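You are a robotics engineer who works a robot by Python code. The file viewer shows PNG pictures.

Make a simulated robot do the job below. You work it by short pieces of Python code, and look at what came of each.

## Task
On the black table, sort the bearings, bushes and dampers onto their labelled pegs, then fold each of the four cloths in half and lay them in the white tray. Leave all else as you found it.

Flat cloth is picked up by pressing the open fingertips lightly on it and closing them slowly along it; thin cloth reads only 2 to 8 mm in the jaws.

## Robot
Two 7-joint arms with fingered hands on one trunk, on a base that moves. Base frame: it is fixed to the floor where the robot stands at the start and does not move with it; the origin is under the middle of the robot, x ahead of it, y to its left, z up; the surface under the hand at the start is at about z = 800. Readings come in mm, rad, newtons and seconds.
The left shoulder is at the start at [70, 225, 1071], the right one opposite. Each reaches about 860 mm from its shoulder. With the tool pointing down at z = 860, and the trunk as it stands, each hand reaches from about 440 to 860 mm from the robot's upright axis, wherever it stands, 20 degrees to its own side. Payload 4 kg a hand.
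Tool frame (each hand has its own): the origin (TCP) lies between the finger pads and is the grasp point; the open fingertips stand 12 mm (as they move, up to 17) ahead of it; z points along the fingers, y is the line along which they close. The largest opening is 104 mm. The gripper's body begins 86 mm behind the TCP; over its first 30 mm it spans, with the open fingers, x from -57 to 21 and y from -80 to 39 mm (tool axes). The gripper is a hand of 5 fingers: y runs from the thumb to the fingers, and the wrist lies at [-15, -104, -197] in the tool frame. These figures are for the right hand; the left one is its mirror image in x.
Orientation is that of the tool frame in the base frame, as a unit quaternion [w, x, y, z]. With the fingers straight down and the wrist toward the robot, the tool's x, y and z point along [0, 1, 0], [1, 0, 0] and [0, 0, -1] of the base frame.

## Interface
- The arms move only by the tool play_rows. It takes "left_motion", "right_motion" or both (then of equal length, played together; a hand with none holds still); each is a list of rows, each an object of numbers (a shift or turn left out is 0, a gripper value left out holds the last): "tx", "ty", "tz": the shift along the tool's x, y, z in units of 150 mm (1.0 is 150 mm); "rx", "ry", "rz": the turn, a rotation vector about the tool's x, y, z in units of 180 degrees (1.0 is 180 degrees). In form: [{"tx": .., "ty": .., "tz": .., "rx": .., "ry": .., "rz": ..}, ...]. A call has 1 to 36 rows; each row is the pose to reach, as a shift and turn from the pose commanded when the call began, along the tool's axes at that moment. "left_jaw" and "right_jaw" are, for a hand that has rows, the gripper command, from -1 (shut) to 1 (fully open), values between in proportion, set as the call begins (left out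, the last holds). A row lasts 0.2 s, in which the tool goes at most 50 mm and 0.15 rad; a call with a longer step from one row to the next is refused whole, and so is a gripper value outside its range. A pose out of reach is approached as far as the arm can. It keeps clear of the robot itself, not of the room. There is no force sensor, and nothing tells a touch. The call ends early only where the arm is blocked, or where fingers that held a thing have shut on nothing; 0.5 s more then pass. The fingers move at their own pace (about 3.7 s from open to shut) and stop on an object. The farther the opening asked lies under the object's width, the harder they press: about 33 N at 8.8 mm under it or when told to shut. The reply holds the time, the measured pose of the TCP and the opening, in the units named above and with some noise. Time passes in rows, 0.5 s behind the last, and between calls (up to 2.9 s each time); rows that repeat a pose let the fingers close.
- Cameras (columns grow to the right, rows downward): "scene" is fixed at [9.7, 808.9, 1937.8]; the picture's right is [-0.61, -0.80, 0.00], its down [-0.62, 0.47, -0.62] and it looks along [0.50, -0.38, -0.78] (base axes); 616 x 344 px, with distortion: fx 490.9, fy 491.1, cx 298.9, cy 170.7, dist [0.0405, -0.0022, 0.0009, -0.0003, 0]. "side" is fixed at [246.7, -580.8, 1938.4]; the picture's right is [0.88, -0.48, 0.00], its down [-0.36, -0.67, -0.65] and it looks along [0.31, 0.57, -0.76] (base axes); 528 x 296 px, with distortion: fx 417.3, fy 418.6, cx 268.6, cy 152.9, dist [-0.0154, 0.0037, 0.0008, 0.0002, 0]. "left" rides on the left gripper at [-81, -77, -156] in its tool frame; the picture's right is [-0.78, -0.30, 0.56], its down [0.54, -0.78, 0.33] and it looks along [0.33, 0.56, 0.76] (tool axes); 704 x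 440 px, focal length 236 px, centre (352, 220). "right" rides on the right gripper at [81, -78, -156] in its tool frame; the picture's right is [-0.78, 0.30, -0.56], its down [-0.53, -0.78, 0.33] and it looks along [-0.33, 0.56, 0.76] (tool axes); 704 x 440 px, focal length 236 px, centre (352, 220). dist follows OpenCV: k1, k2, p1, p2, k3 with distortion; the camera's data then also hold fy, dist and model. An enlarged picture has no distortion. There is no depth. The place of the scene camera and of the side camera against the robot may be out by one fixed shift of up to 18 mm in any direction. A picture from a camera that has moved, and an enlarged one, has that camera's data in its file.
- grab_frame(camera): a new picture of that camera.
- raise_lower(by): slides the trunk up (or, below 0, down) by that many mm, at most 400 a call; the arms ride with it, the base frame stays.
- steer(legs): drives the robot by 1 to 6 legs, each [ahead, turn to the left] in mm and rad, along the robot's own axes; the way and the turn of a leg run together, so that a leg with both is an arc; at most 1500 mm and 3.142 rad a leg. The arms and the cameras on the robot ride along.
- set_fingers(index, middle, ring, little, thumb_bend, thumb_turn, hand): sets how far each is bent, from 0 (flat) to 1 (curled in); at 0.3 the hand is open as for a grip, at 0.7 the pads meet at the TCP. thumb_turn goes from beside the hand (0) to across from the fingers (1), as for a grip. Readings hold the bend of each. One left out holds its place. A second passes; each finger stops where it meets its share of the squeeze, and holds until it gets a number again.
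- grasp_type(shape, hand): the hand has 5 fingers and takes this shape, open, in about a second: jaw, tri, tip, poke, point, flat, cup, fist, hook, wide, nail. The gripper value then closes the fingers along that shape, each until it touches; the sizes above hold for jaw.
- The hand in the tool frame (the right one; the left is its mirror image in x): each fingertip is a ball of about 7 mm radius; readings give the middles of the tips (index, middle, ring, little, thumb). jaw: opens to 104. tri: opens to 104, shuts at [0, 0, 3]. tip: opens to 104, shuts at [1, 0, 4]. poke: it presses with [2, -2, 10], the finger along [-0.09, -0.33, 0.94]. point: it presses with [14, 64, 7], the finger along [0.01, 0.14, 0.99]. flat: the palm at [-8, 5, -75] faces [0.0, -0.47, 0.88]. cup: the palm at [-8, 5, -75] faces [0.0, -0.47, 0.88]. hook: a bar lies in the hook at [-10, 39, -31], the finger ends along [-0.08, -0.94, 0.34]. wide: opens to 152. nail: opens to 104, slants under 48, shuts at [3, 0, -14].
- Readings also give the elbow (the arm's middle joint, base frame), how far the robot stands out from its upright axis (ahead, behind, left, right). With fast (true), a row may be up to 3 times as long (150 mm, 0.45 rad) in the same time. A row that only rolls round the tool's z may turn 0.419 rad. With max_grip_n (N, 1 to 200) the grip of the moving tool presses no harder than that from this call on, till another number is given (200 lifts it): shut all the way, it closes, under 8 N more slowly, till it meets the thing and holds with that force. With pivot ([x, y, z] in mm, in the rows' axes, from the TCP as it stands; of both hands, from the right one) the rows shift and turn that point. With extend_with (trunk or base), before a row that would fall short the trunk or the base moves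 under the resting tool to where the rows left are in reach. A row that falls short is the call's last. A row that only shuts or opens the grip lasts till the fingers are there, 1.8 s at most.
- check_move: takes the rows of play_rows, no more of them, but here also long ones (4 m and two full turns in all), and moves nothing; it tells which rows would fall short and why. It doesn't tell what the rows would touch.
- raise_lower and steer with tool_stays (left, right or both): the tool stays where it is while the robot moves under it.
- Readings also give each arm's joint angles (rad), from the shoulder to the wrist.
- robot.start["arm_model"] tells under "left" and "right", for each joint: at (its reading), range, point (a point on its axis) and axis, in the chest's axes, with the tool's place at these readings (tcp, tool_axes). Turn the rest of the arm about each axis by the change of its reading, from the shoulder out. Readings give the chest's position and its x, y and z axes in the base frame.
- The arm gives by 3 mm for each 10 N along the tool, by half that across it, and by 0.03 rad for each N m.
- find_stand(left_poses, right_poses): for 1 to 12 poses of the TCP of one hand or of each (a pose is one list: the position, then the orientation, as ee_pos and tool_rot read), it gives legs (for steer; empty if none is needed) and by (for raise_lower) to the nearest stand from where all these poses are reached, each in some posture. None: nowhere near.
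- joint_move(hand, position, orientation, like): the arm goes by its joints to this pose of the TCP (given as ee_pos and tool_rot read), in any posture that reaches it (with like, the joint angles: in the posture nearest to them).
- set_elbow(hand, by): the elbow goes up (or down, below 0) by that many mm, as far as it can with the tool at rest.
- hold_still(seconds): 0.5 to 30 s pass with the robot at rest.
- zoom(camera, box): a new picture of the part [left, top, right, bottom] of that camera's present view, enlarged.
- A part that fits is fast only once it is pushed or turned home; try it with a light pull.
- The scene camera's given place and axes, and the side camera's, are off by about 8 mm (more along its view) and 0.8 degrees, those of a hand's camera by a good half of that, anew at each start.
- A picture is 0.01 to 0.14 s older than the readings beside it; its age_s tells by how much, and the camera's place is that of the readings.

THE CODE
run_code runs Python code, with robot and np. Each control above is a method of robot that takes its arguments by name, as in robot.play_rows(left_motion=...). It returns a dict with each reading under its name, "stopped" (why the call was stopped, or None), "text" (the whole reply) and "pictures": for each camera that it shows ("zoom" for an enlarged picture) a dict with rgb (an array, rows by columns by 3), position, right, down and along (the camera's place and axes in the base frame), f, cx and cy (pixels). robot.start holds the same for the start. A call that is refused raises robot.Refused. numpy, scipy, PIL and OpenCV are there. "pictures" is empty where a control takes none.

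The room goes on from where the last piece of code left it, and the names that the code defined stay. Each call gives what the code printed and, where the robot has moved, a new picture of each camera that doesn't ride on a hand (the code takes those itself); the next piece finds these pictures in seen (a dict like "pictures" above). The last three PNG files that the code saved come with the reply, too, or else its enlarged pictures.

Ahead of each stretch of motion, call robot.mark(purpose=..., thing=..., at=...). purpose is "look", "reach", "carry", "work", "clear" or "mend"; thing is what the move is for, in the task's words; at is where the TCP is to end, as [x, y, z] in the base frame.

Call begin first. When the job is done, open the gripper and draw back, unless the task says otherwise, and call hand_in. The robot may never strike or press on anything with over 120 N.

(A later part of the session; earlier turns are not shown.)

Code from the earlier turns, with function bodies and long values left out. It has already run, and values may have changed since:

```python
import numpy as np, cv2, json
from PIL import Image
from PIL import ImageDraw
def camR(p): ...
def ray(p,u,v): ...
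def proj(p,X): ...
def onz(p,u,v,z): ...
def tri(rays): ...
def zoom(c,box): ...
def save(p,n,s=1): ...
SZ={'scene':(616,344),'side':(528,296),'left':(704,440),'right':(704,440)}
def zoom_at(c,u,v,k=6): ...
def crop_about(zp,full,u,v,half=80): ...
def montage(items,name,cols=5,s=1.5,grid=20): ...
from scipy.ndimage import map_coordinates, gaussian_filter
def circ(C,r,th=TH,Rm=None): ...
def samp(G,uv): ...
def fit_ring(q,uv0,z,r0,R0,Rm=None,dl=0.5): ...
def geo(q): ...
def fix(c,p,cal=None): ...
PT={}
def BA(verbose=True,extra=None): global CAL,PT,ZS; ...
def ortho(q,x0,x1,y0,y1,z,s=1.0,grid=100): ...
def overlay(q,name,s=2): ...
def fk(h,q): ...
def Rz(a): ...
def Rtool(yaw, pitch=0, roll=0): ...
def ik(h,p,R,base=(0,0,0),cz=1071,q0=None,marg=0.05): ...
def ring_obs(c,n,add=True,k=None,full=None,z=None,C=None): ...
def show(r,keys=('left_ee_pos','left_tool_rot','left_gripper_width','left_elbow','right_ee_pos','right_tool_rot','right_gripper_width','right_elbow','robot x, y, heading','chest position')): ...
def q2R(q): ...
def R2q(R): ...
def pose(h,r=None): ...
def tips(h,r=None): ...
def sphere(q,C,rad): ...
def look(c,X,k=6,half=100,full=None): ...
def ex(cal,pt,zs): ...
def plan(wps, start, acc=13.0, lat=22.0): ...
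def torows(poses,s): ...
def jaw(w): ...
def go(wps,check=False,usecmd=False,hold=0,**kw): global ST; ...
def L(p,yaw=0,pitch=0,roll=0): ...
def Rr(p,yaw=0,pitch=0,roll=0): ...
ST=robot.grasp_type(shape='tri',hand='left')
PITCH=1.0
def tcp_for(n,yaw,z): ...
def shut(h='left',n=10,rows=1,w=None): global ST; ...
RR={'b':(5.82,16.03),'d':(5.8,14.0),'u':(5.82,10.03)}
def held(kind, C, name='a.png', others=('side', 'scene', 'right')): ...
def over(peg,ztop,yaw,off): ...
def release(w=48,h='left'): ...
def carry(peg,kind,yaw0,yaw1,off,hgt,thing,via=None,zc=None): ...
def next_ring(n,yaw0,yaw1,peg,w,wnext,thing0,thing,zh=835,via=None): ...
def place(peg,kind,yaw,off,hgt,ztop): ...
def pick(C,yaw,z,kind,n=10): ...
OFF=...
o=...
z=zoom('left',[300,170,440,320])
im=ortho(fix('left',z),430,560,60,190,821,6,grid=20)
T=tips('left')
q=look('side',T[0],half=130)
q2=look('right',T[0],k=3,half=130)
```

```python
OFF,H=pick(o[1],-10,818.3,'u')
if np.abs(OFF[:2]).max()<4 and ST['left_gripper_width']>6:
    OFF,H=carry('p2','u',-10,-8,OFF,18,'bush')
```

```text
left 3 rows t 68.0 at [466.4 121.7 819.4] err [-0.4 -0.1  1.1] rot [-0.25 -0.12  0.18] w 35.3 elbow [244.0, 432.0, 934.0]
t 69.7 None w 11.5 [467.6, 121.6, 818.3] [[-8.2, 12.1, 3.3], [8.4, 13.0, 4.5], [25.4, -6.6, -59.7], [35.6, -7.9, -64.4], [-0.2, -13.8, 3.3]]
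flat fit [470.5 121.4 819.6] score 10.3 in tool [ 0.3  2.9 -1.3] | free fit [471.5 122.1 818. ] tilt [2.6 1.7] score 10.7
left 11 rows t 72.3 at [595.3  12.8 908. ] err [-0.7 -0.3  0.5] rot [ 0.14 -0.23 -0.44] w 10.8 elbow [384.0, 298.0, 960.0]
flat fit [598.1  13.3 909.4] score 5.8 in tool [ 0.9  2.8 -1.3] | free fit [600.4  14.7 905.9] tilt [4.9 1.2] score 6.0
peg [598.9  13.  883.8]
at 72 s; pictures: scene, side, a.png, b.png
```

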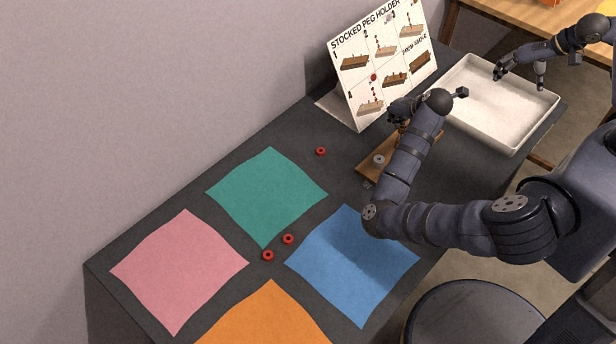

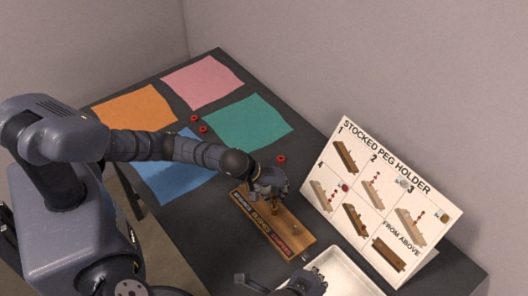

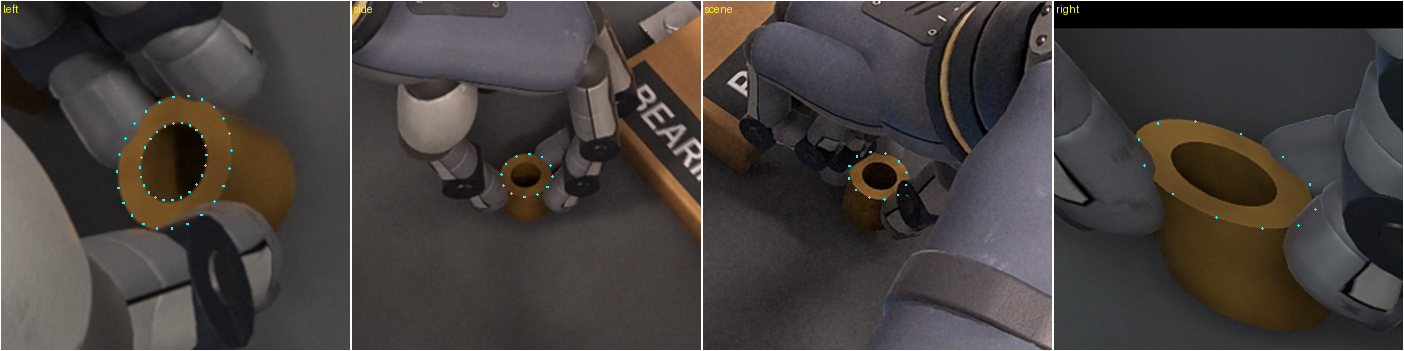

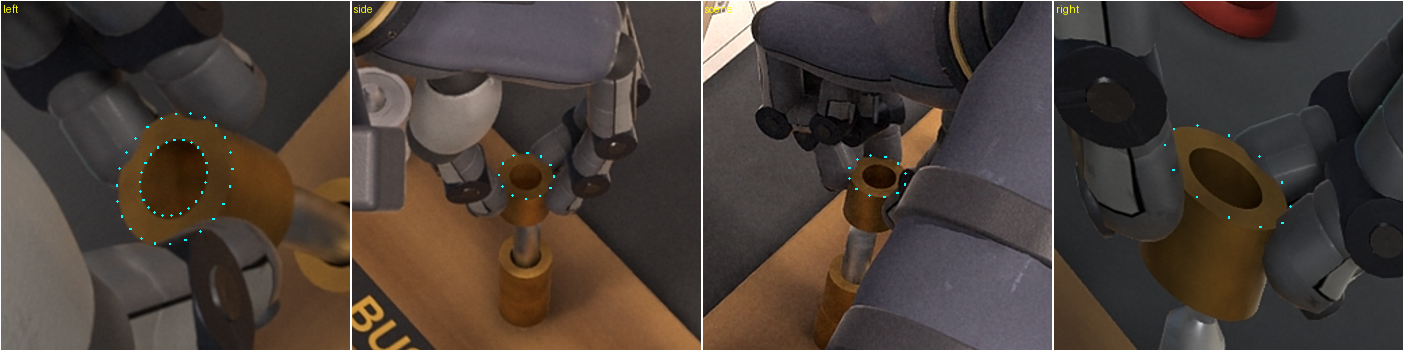

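```python
if place('p2','u',-8,OFF,18,877.0):
    o=next_ring('d1',-8,-3,'p2',36,44,'bush','damper',zh=839)
```

```text
left 4 rows t 73.6 at [595.8  12.6 875.9] err [-0.3  0.1  0.2] rot [ 0.13 -0.23  0.14] w 10.8 elbow [373.0, 303.0, 950.0]
flat fit [598.9  13.  877.3] score 4.3 in tool [ 0.9  3.  -1.3] | free fit [598.8  12.8 877.6] tilt [7.2 2.3] score 4.7
on peg True
t 75.3 None w 34.7 [595.9, 12.6, 875.8] [[-9.1, 25.4, 4.7], [7.4, 24.3, 4.0], [24.7, -6.1, -56.1], [37.0, -8.7, -62.2], [-0.1, -25.8, 2.8]]
left 12 rows t 78.1 at [728.  200.5 837.6] err [-0.7  0.2 -1.4] rot [-0.45  0.36  0.24] w 41.9 elbow [359.0, 376.0, 974.0]
left d1 [0.8 0.3 0. ] 5.76 14.0 11.8 True
at 78 s; pictures: scene, side, a.png, b.png
```

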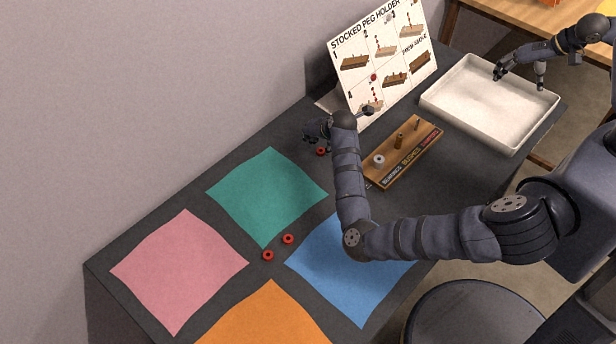

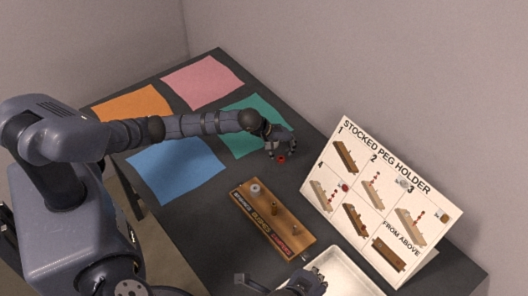

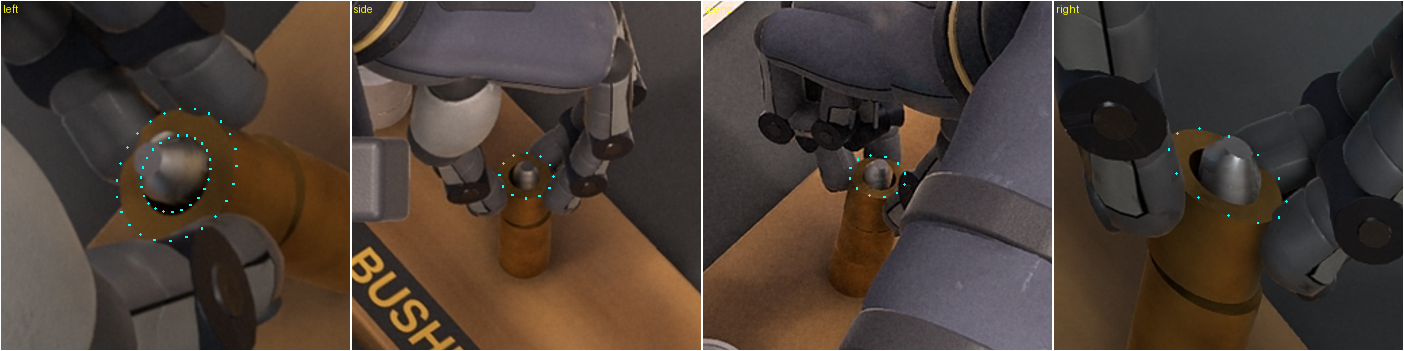

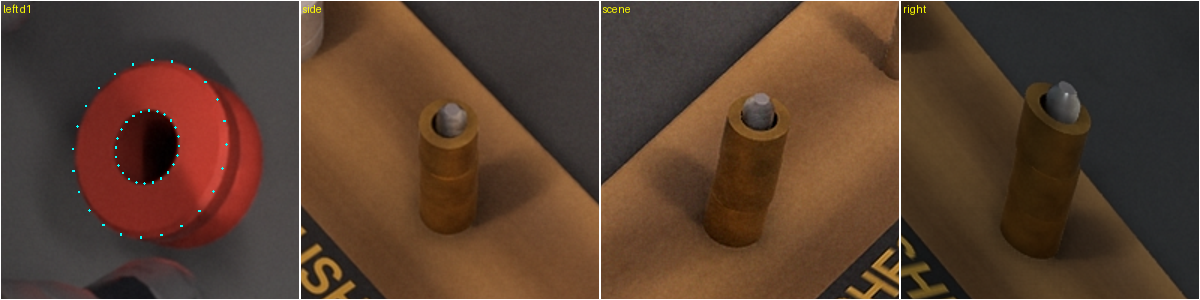

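```python
its=[]
for c in('right','side','scene','left'):
    q=look(c,PT['p3'],half=40); its.append((c,q,proj(fix(c,q),circ(PT['p3'],2.2)[::6])))
montage(its,'c.png',cols=4,s=3)
OFF,H=pick(o[1],-3,814.3,'d')
if np.abs(OFF[:2]).max()<4 and ST['left_gripper_width']>12:
    OFF,H=carry('p3','d',-3,-15,OFF,14,'damper',zc=920)
```

```text
left 3 rows t 79.0 at [730.5 200.1 814.4] err [0.  0.1 0.1] rot [-0.05  0.11  0.24] w 41.9 elbow [356.0, 372.0, 967.0]
t 80.7 None w 18.6 [730.4, 200.0, 814.8] [[-9.2, 15.2, 3.9], [8.3, 15.8, 3.9], [25.6, -8.1, -60.2], [34.5, -8.3, -66.5], [-0.2, -18.2, 2.9]]
flat fit [731.9 200.6 815.5] score 8.5 in tool [ 0.7  1.5 -0.7] | free fit [733.9 202.3 811.9] tilt [3.7 4.4] score 9.1
left 14 rows t 83.9 at [612.9 -79.7 889.2] err [-1.6  0.7 -2.4] rot [ 0.2  -0.09 -0.27] w 17.1 elbow [403.0, 230.0, 970.0]
flat fit [614.  -78.9 889.9] score 5.3 in tool [ 1.   0.9 -0.7] | free fit [615.7 -78.1 887.9] tilt [1.5 7.1] score 6.5
peg [616.1 -80.1 871.4]
at 84 s; pictures: scene, side, c.png, a.png, b.png
```

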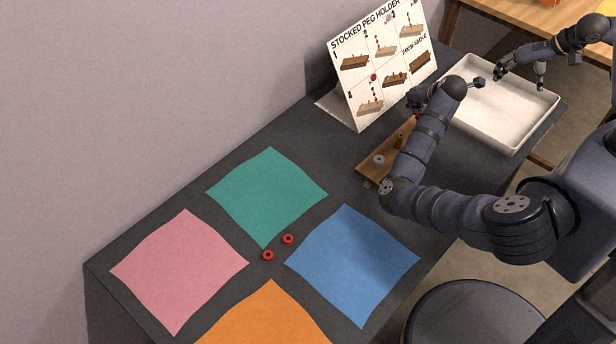

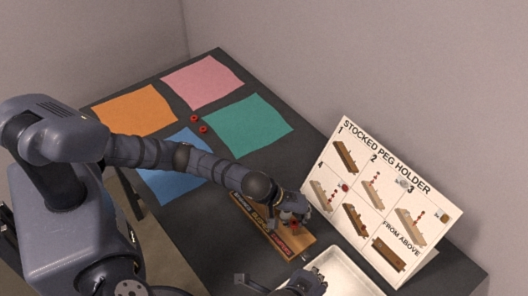

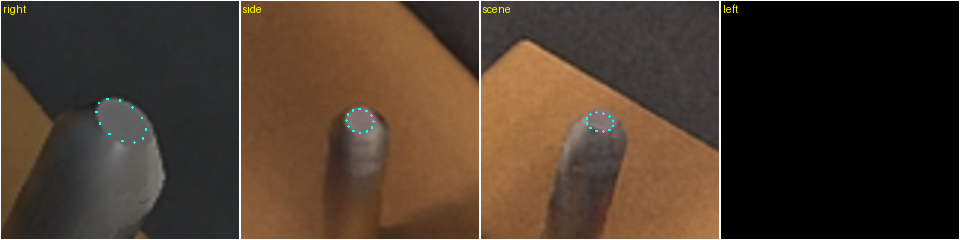

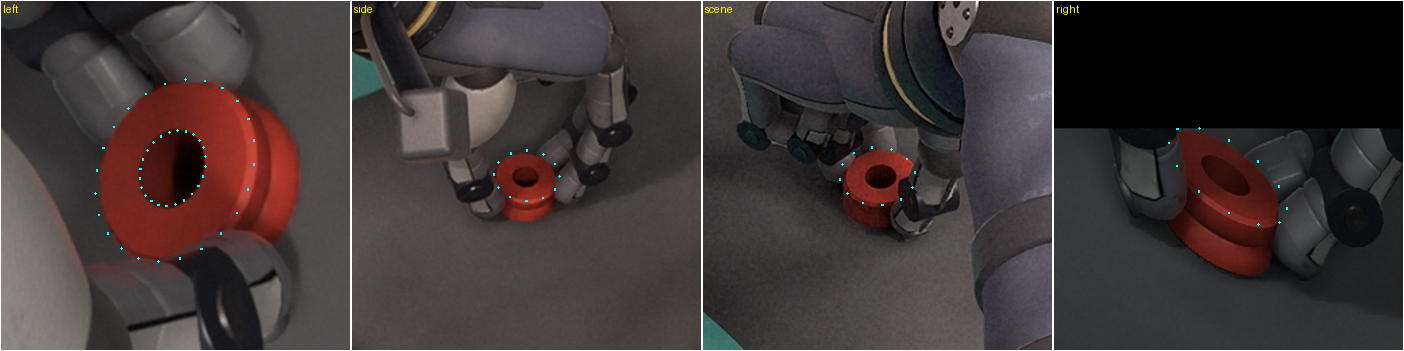

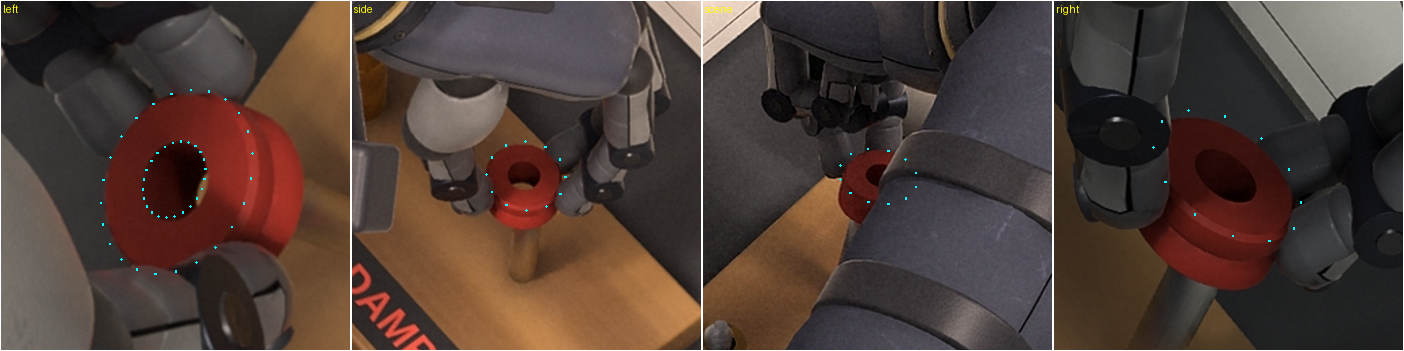

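```python
RR['d']=(5.8,13.9)
if place('p3','d',-15,OFF,14,837.5):
    o=next_ring('d2',-15,12,'p3',44,44,'damper','damper',zh=839)
    save(robot.grab_frame(camera='left')['pictures']['left'],'c.png',1.2)
```

```text
left 6 rows t 85.4 at [615.1 -81.4 837. ] err [ 0.1 -0.6  0.2] rot [ 0.23  0.07 -0.27] w 16.7 elbow [387.0, 232.0, 951.0]
flat fit [615.8 -80.7 837.7] score 3.3 in tool [ 0.8  0.5 -0.7] | free fit [614.3 -81.5 840. ] tilt [1.9 3.6] score 3.6
on peg True
t 87.0 None w 44.0 [615.1, -81.5, 837.6] [[-9.5, 29.2, 4.2], [8.7, 29.1, 4.6], [25.0, -7.1, -56.1], [37.2, -6.8, -62.8], [-0.4, -29.9, 2.4]]
left 20 rows t 91.5 at [540.5 454.7 837. ] err [-2.3  0.5 -2. ] rot [-0.16 -0.24  0.18] w 44.0 elbow [157.0, 553.0, 1133.0]
left d2 [0.3 0.3 0. ] 5.73 13.98 10.2 True
at 91 s; pictures: scene, side, a.png, b.png, c.png
```

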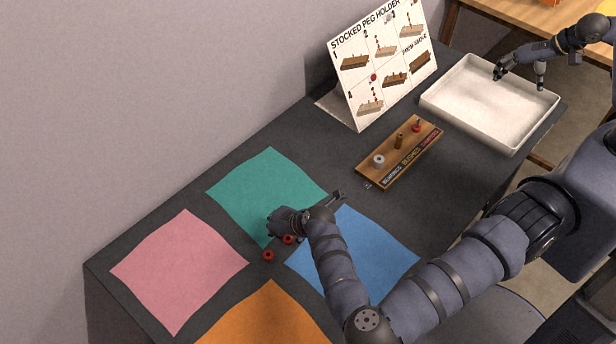

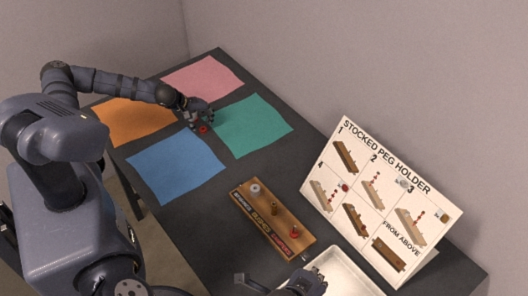

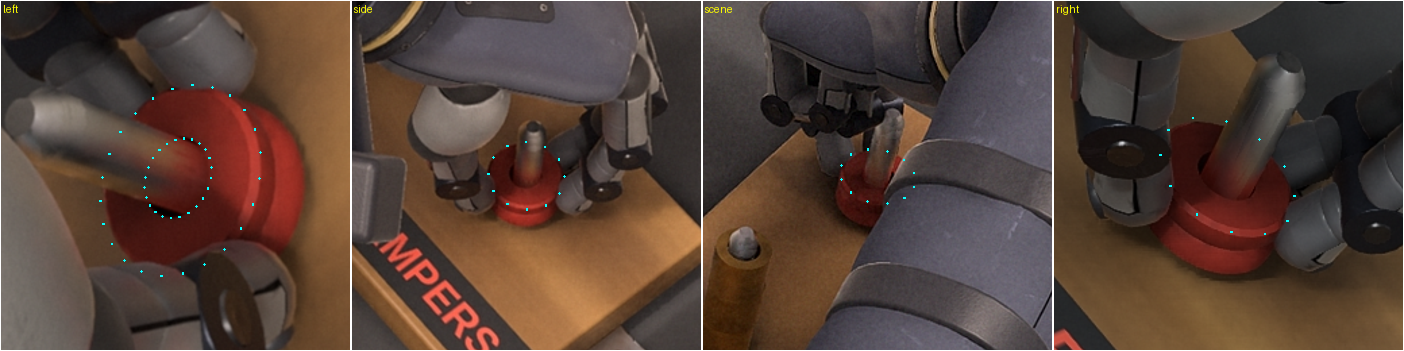

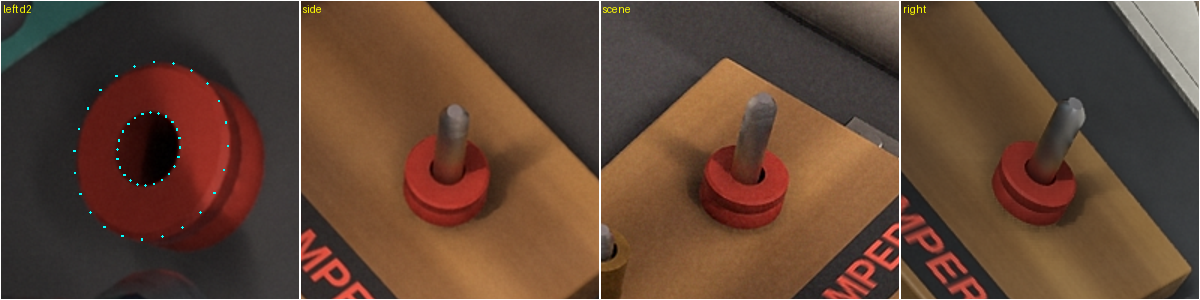

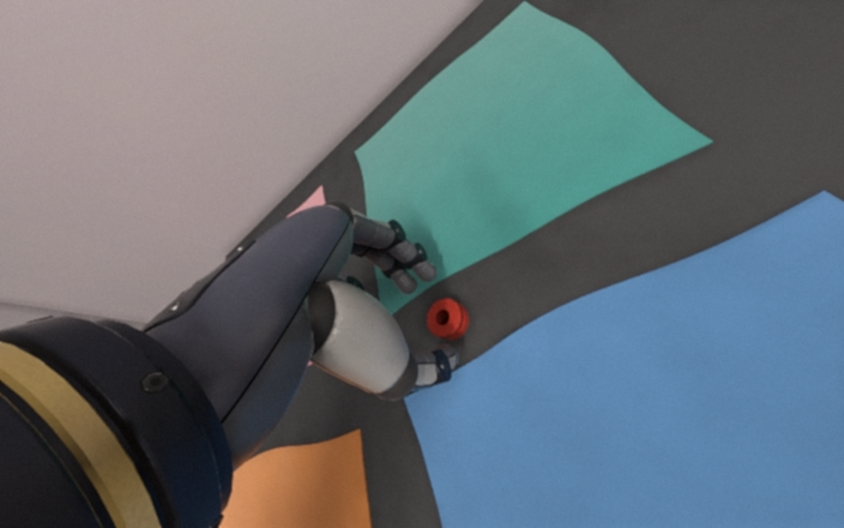

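```python
z=zoom('left',[300,200,460,360])
a=ortho(fix('left',z),480,610,400,530,804,5,grid=20)
zs=look('side',np.array([540,490,804.]),half=140); b=ortho(fix('side',zs),470,600,450,580,804,5,grid=20)
zs=look('scene',np.array([540,520,804.]),half=170); c=ortho(fix('scene',zs),470,600,450,580,804,5,grid=20)
save(np.hstack([a,c]),'a.png'); print(o[1])
```

```text
[544.1071442  454.74835004 815.47969993]
at 91 s; pictures: a.png
```

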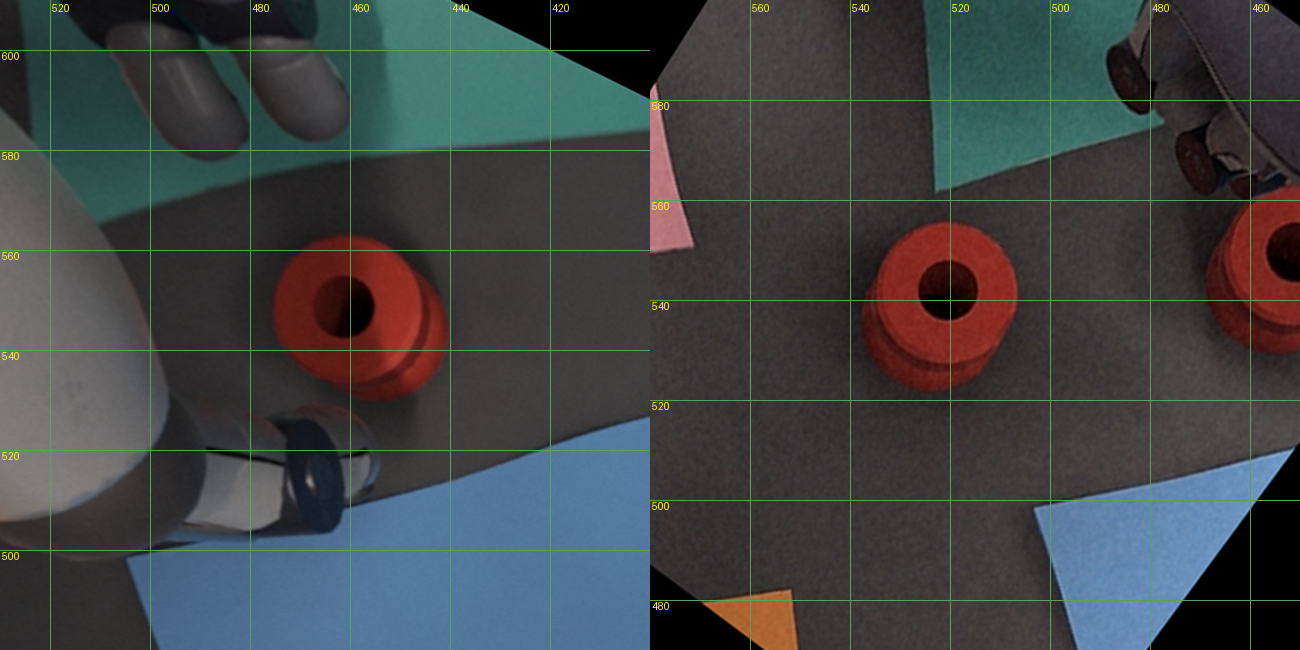

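```python
def pick(C,yaw,z,kind,n=10,**kw):
    g=C-Rtool(yaw,PITCH)@np.array([0.5,0.5,0]); g[2]=z
    go([(L(g,yaw,PITCH),8,0)],**kw); shut(n=n)
    H=held(kind,C,name='a.png'); p,R=pose('left'); return R.T@(H[0]-p),H
OFF,H=pick(o[1],12,815.3,'d',left_jaw=jaw(39))
if np.abs(OFF[:2]).max()<4 and ST['left_gripper_width']>12:
    OFF,H=carry('p3','d',12,-15,OFF,14,'damper',zc=922)
```

```text
left 4 rows t 92.7 at [544.  454.2 815.1] err [ 0.3  0.  -0.2] rot [0.2  0.21 0.18] w 39.4 elbow [158.0, 548.0, 1104.0]
t 94.4 None w 18.0 [543.9, 454.2, 815.2] [[-8.6, 14.5, 4.1], [7.9, 15.8, 4.2], [24.1, -6.8, -59.8], [36.2, -7.2, -65.7], [0.2, -19.4, 2.4]]
flat fit [544.1 455.  815.5] score 7.5 in tool [ 0.7  0.4 -0.3] | free fit [545.1 456.5 812.9] tilt [3.1 6.5] score 8.2
left 20 rows t 99.0 at [613.8 -81.7 893.7] err [-1.8 -1.1  1.6] rot [-0.21 -0.12 -0.12] w 18.3 elbow [412.0, 236.0, 984.0]
flat fit [614.2 -80.8 894. ] score 5.4 in tool [ 1.   0.2 -0.3] | free fit [616.1 -79.9 892. ] tilt [5.2 7.8] score 6.4
peg [616.1 -80.1 871.4]
at 99 s; pictures: scene, side, a.png, b.png
```

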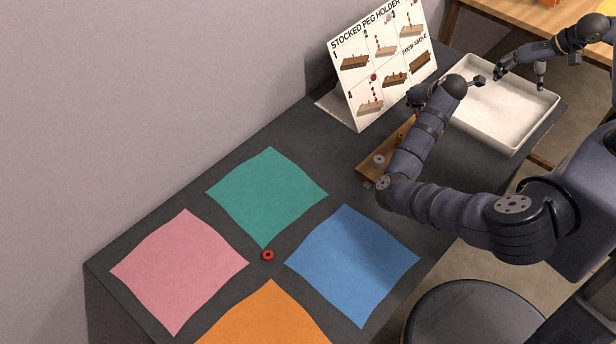

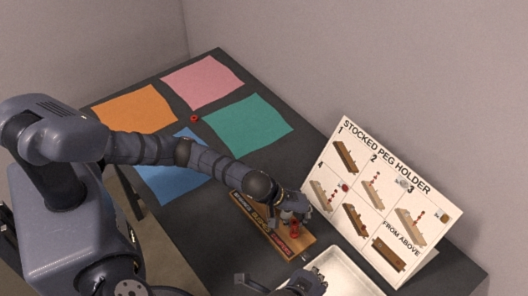

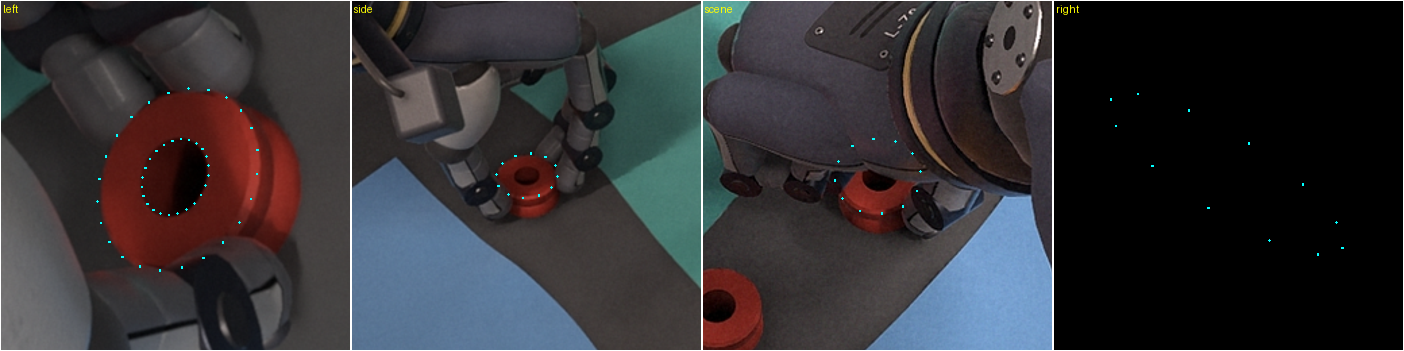

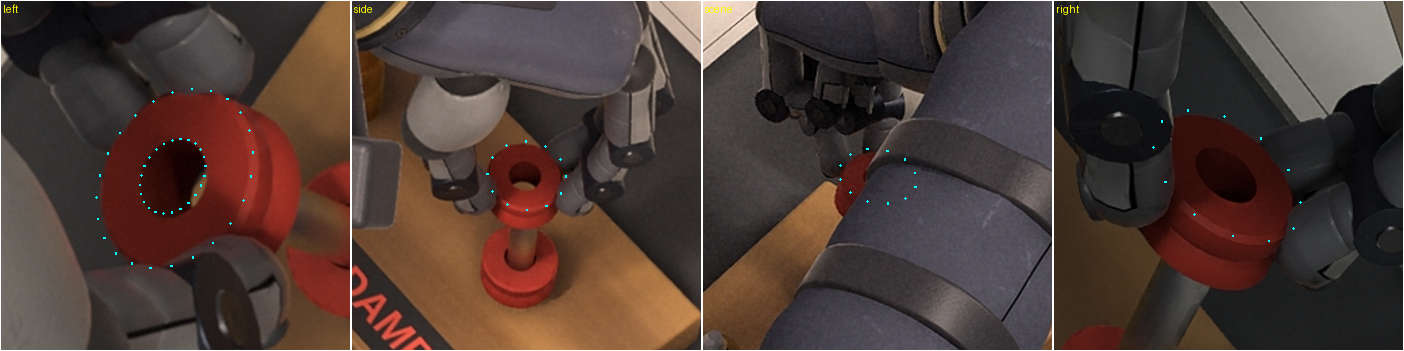

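```python
if place('p3','d',-15,OFF,14,851.5):
    o=next_ring('d3',-15,38,'p3',42,42,'damper','damper',zh=839,via=[(L([575,160,915],5,PITCH),44,60)])
    save(robot.grab_frame(camera='left')['pictures']['left'],'c.png',1.2)
```

```text
left 5 rows t 100.3 at [616.4 -80.4 850.9] err [ 0.7  0.6 -0.3] rot [-0.21 -0.12 -0.12] w 18.3 elbow [399.0, 240.0, 966.0]
flat fit [615.9 -79.9 851.2] score 1.7 in tool [ 0.4 -0.6 -0.3] | free fit [617.  -79.3 850. ] tilt [ 7.5 -0.4] score 2.6
on peg True
t 102.0 None w 40.6 [616.4, -80.4, 851.2] [[-8.7, 27.9, 3.5], [7.6, 27.9, 3.5], [24.8, -7.5, -57.1], [37.2, -8.1, -62.4], [0.7, -28.4, 3.8]]
left 21 rows t 106.6 at [533.7 523.4 842. ] err [-1.8  0.7  3. ] rot [ 0.26 -0.02  0.31] w 40.6 elbow [160.0, 554.0, 1142.0]
left d3 [0.5 1.4 0. ] 5.81 13.97 12.0 True
at 107 s; pictures: scene, side, a.png, b.png, c.png
```

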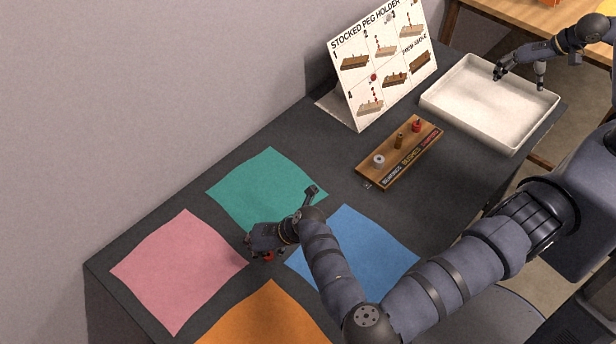

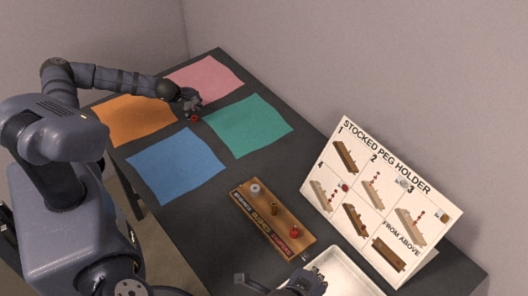

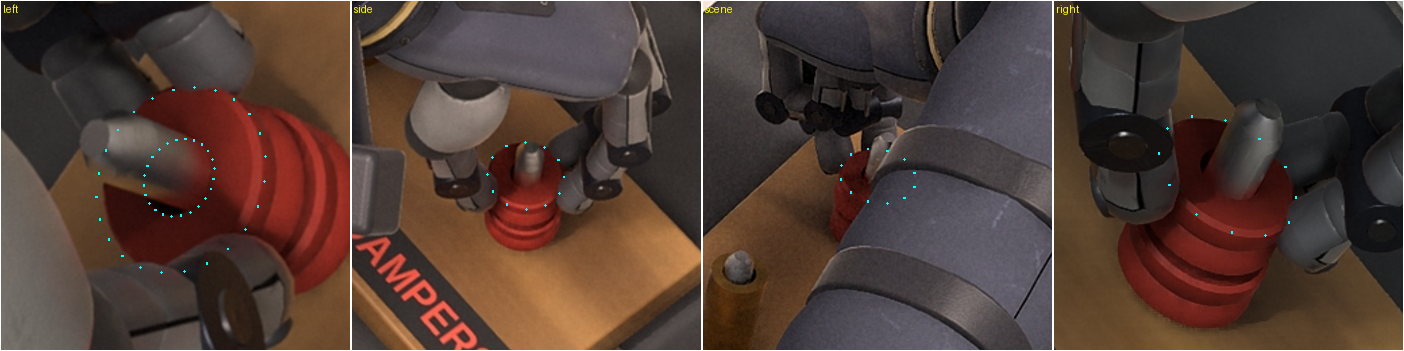

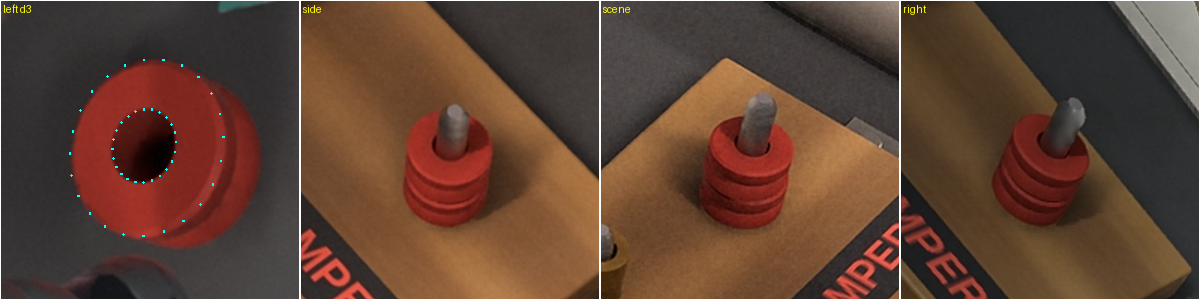

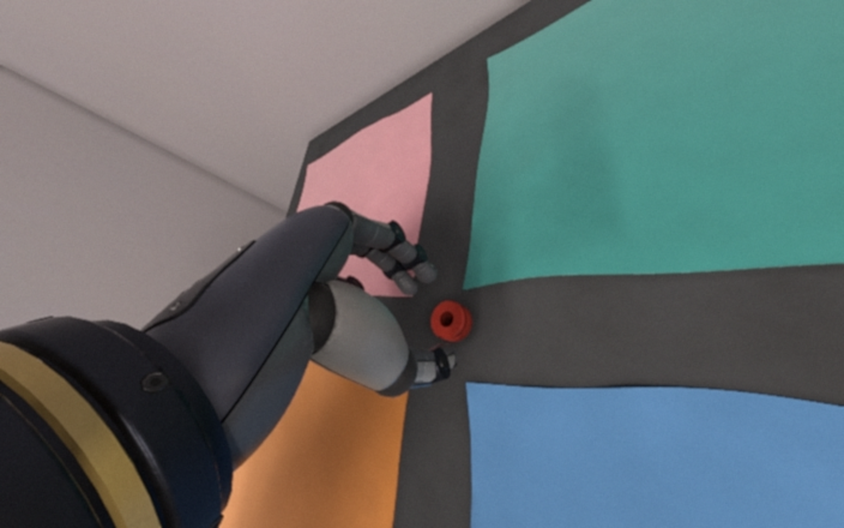

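```python
OFF,H=pick(o[1],38,815.3,'d')
if np.abs(OFF[:2]).max()<4 and ST['left_gripper_width']>12:
    OFF,H=carry('p3','d',38,-15,OFF,14,'damper',zc=922)
```

```text
left 4 rows t 107.8 at [536.7 523.5 814.3] err [-0.  -0.5 -1. ] rot [-0.25  0.23 -0.21] w 40.6 elbow [163.0, 551.0, 1118.0]
t 109.5 None w 17.7 [536.6, 523.4, 814.6] [[-9.6, 14.0, 4.5], [8.8, 17.3, 3.8], [25.2, -7.4, -59.8], [35.7, -7.6, -65.7], [0.4, -19.3, 3.0]]
flat fit [536.7 525.3 815.5] score 8.6 in tool [ 1.4  1.3 -0.9] | free fit [537.  528.  811.8] tilt [1.  6.6] score 9.4
left 22 rows t 114.5 at [615.9 -82.3 889.9] err [ 1.4 -1.2 -1.6] rot [-0.01  0.18  0.05] w 17.7 elbow [411.0, 234.0, 983.0]
flat fit [617.8 -79.5 890.8] score 6.2 in tool [ 3.2  1.2 -0.9] | free fit [620.8 -77.8 886.2] tilt [5.1 4.2] score 7.1
peg [616.1 -80.1 871.4]
at 114 s; pictures: scene, side, a.png, b.png
```

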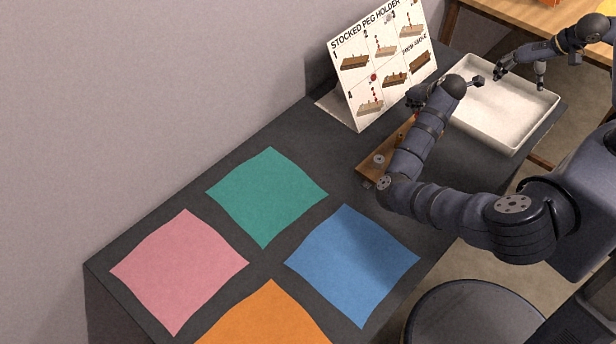

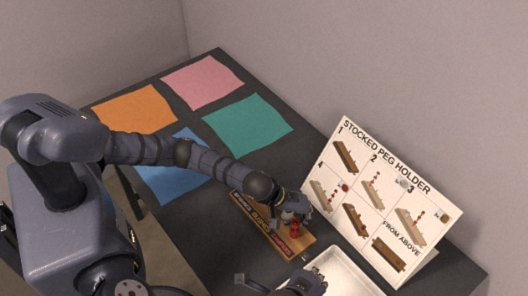

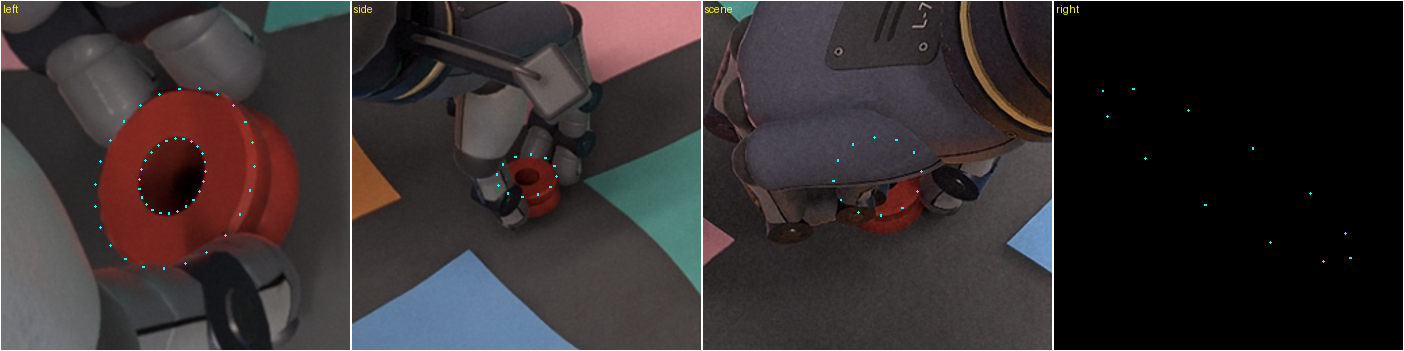

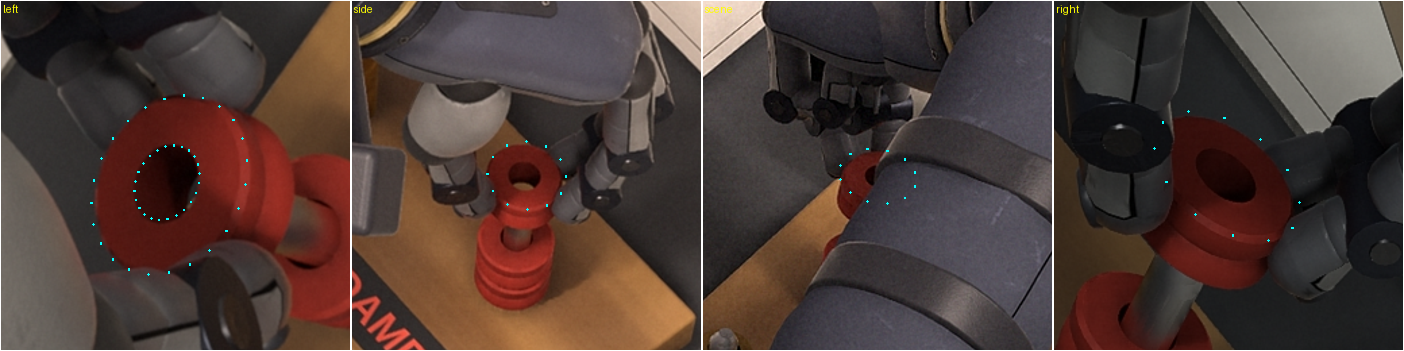

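```python
if place('p3','d',-15,OFF,14,865.0):
    robot.mark(purpose='clear',thing='damper',at=[616,-82,930])
    release(44)
its=[(c+p,look(c,PT[p]-[0,0,25],k=6 if c!='right' else 3)) for c in('side','right') for p in('p1','p2','p3')]
montage(its,'b.png',cols=6,s=1.2)
fr=robot.grab_frame(camera='right')['pictures']['right']
zt=zoom('scene',[405,45,575,165]); zs=zoom('side',[265,225,425,296])
save(np.hstack([ortho(fix('scene',zt),340,800,-560,-130,846,1.6,50),ortho(fix('right',fr),340,800,-560,-130,846,1.6,50)]),'c.png')
```

```text
left 4 rows t 115.8 at [614.5 -82.3 863.9] err [ 0.3  0.6 -0.2] rot [ 0.36 -0.11  0.05] w 17.4 elbow [403.0, 236.0, 971.9]
flat fit [616.1 -80.1 864.8] score 2.4 in tool [ 2.5  0.9 -0.9] | free fit [614.8 -80.9 866.8] tilt [5.9 4.8] score 3.4
on peg True
t 117.5 None w 43.4 [614.5, -82.3, 864.4] [[-9.3, 29.2, 4.6], [8.8, 30.0, 4.1], [24.8, -6.6, -56.6], [36.7, -8.1, -61.9], [0.2, -29.9, 3.6]]
at 117 s; pictures: scene, side, a.png, b.png, c.png
```

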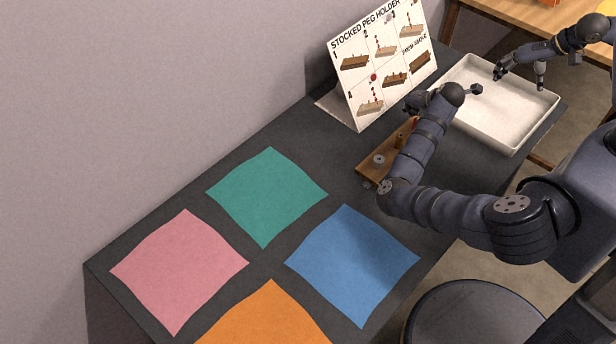

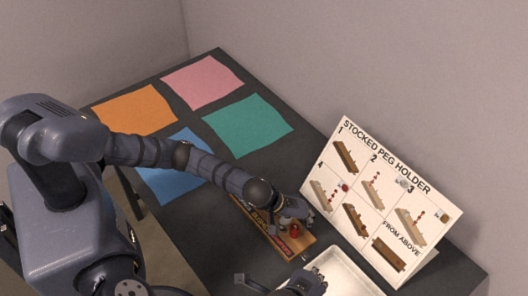

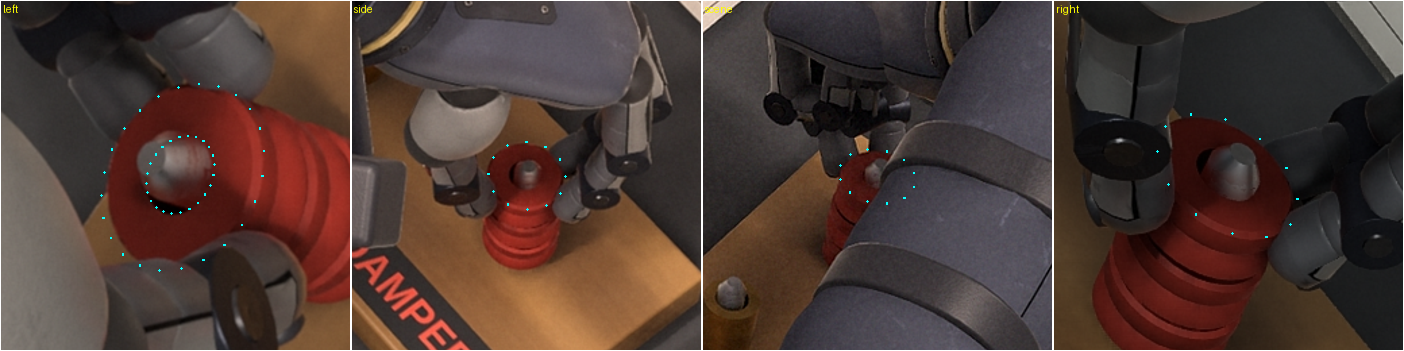

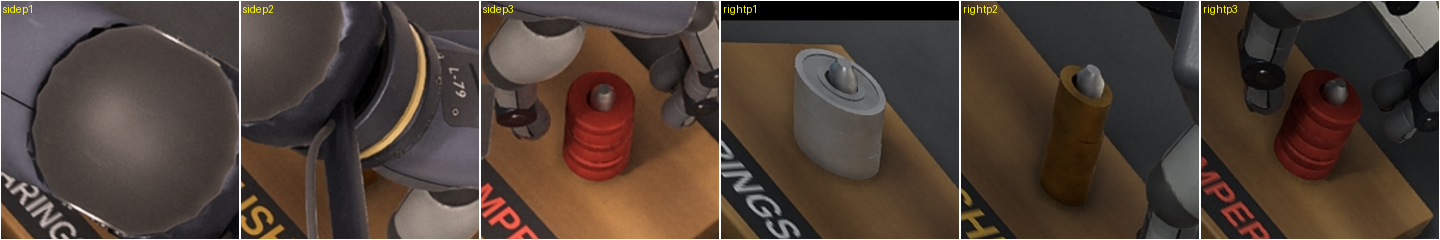

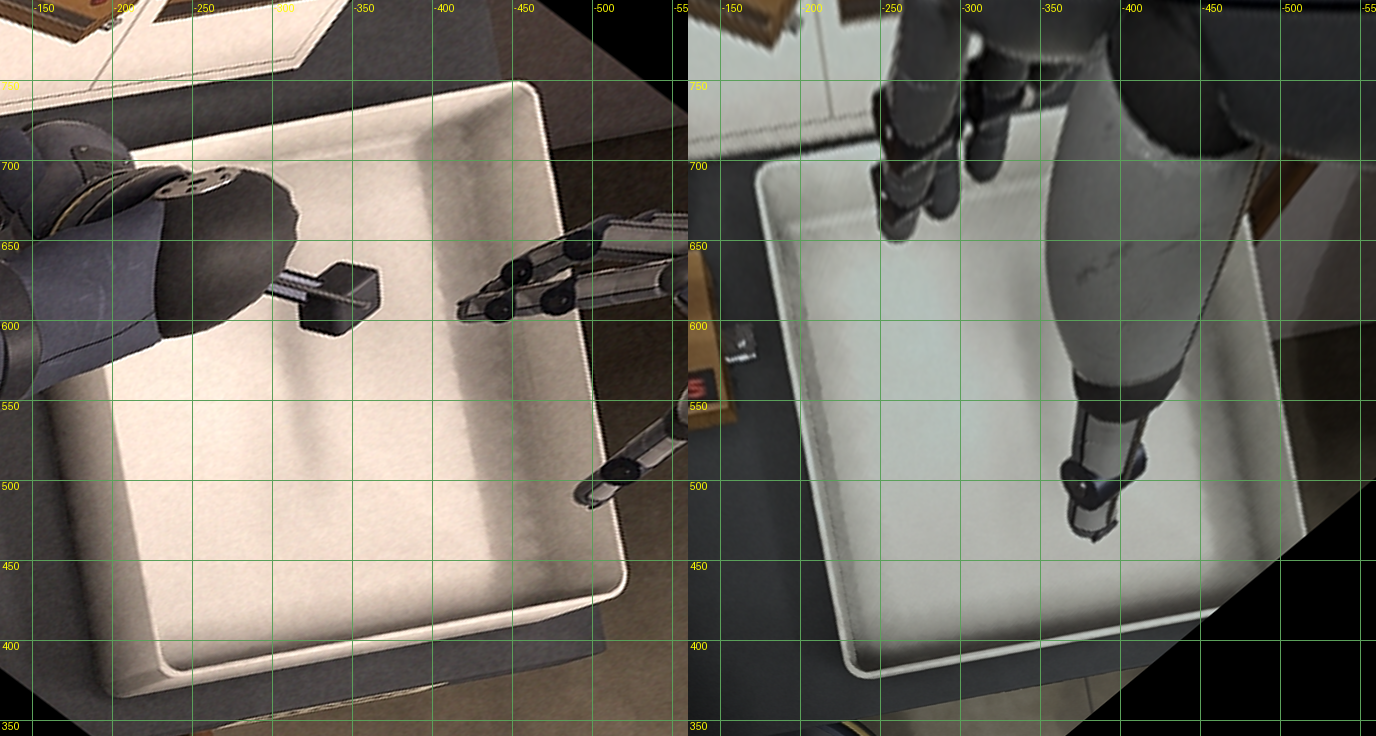

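```python
def hires_ortho(c,x0,x1,y0,y1,z,s=2,k=None):
    full=robot.grab_frame(camera=c)['pictures'][c]
    uv=proj(fix(c,full),[[x0,y0,z],[x0,y1,z],[x1,y0,z],[x1,y1,z]]); W,H=SZ[c]
    l,t=np.maximum(uv.min(0),0); r_,b=np.minimum(uv.max(0),[W,H])
    return ortho(fix(c,zoom(c,[l,t,r_,b])),x0,x1,y0,y1,z,s,grid=0)
import matplotlib; matplotlib.use('Agg')
```

```text
Traceback (most recent call last):
  File "code37", line 7, in <module>
    import matplotlib; matplotlib.use('Agg')
    ^^^^^^^^^^^^^^^^^
ModuleNotFoundError: No module named 'matplotlib'
at 117 s; pictures: none, as the robot has not moved
```

```python
def hires_ortho(c,x0,x1,y0,y1,z,s=2,grid=0):
    full=robot.grab_frame(camera=c)['pictures'][c]
    uv=proj(fix(c,full),[[x0,y0,z],[x0,y1,z],[x1,y0,z],[x1,y1,z]]); W,H=SZ[c]
    l,t=np.maximum(uv.min(0),0); r_,b=np.minimum(uv.max(0),[W,H])
    return ortho(fix(c,zoom(c,[l,t,r_,b])),x0,x1,y0,y1,z,s,grid=grid)
g=hires_ortho('scene',545,865,255,575,804,4)
m=(g[...,1].astype(int)-g[...,0])
m=gaussian_filter(m.astype(float),1.5)>25
# stretch the near edge and the far edge across, to show kinks
cols=np.where(m.any(0))[0]; 
im=Image.new('RGB',(1280,600),'white'); d=ImageDraw.Draw(im)
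for j,(e,lo,hi) in enumerate([(np.array([np.where(m[:,c])[0].max() if m[:,c].any() else 0 for c in range(m.shape[1])]),215,1195),(np.array([np.where(m[:,c])[0].min() if m[:,c].any() else 0 for c in range(m.shape[1])]),95,1075)]):
    x=np.arange(lo,hi); y=e[lo:hi]-np.polyval(np.polyfit(x,e[lo:hi],1),x)
    d.line([(int(a),150+300*j+float(b)*7) for a,b in zip(x,gaussian_filter(y,3))],fill=(0,0,0))
im.save('a.png')
Z2=zoom('scene',[440,120,616,344]); q=fix('scene',Z2)
im=Image.fromarray(q['rgb']).resize((1232,692),Image.BICUBIC); d=ImageDraw.Draw(im)
for (x,y,col) in [(72+100,120,(255,0,0)),(72,120,(0,255,0)),(72-100,120,(0,255,255))]:
    for z in range(700,1300,50):
        a=proj(q,[x,y,z])[0]*2; d.ellipse([a[0]-2,a[1]-2,a[0]+2,a[1]+2],fill=col); d.text((a[0]+4,a[1]),str(z),fill=col)
im.save('b.png')
Z2=zoom('side',[0,100,200,296]); q=fix('side',Z2)
im=Image.fromarray(q['rgb']).resize((1056,592),Image.BICUBIC); d=ImageDraw.Draw(im)
for (x,y,col) in [(72+150,0,(255,0,0)),(72+100,-120,(0,255,0))]:
    for z in range(700,1300,50):
        a=proj(q,[x,y,z])[0]*2; d.ellipse([a[0]-2,a[1]-2,a[0]+2,a[1]+2],fill=col); d.text((a[0]+4,a[1]),str(z),fill=col)
im.save('c.png')
```

```text
at 117 s; pictures: a.png, b.png, c.png
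```

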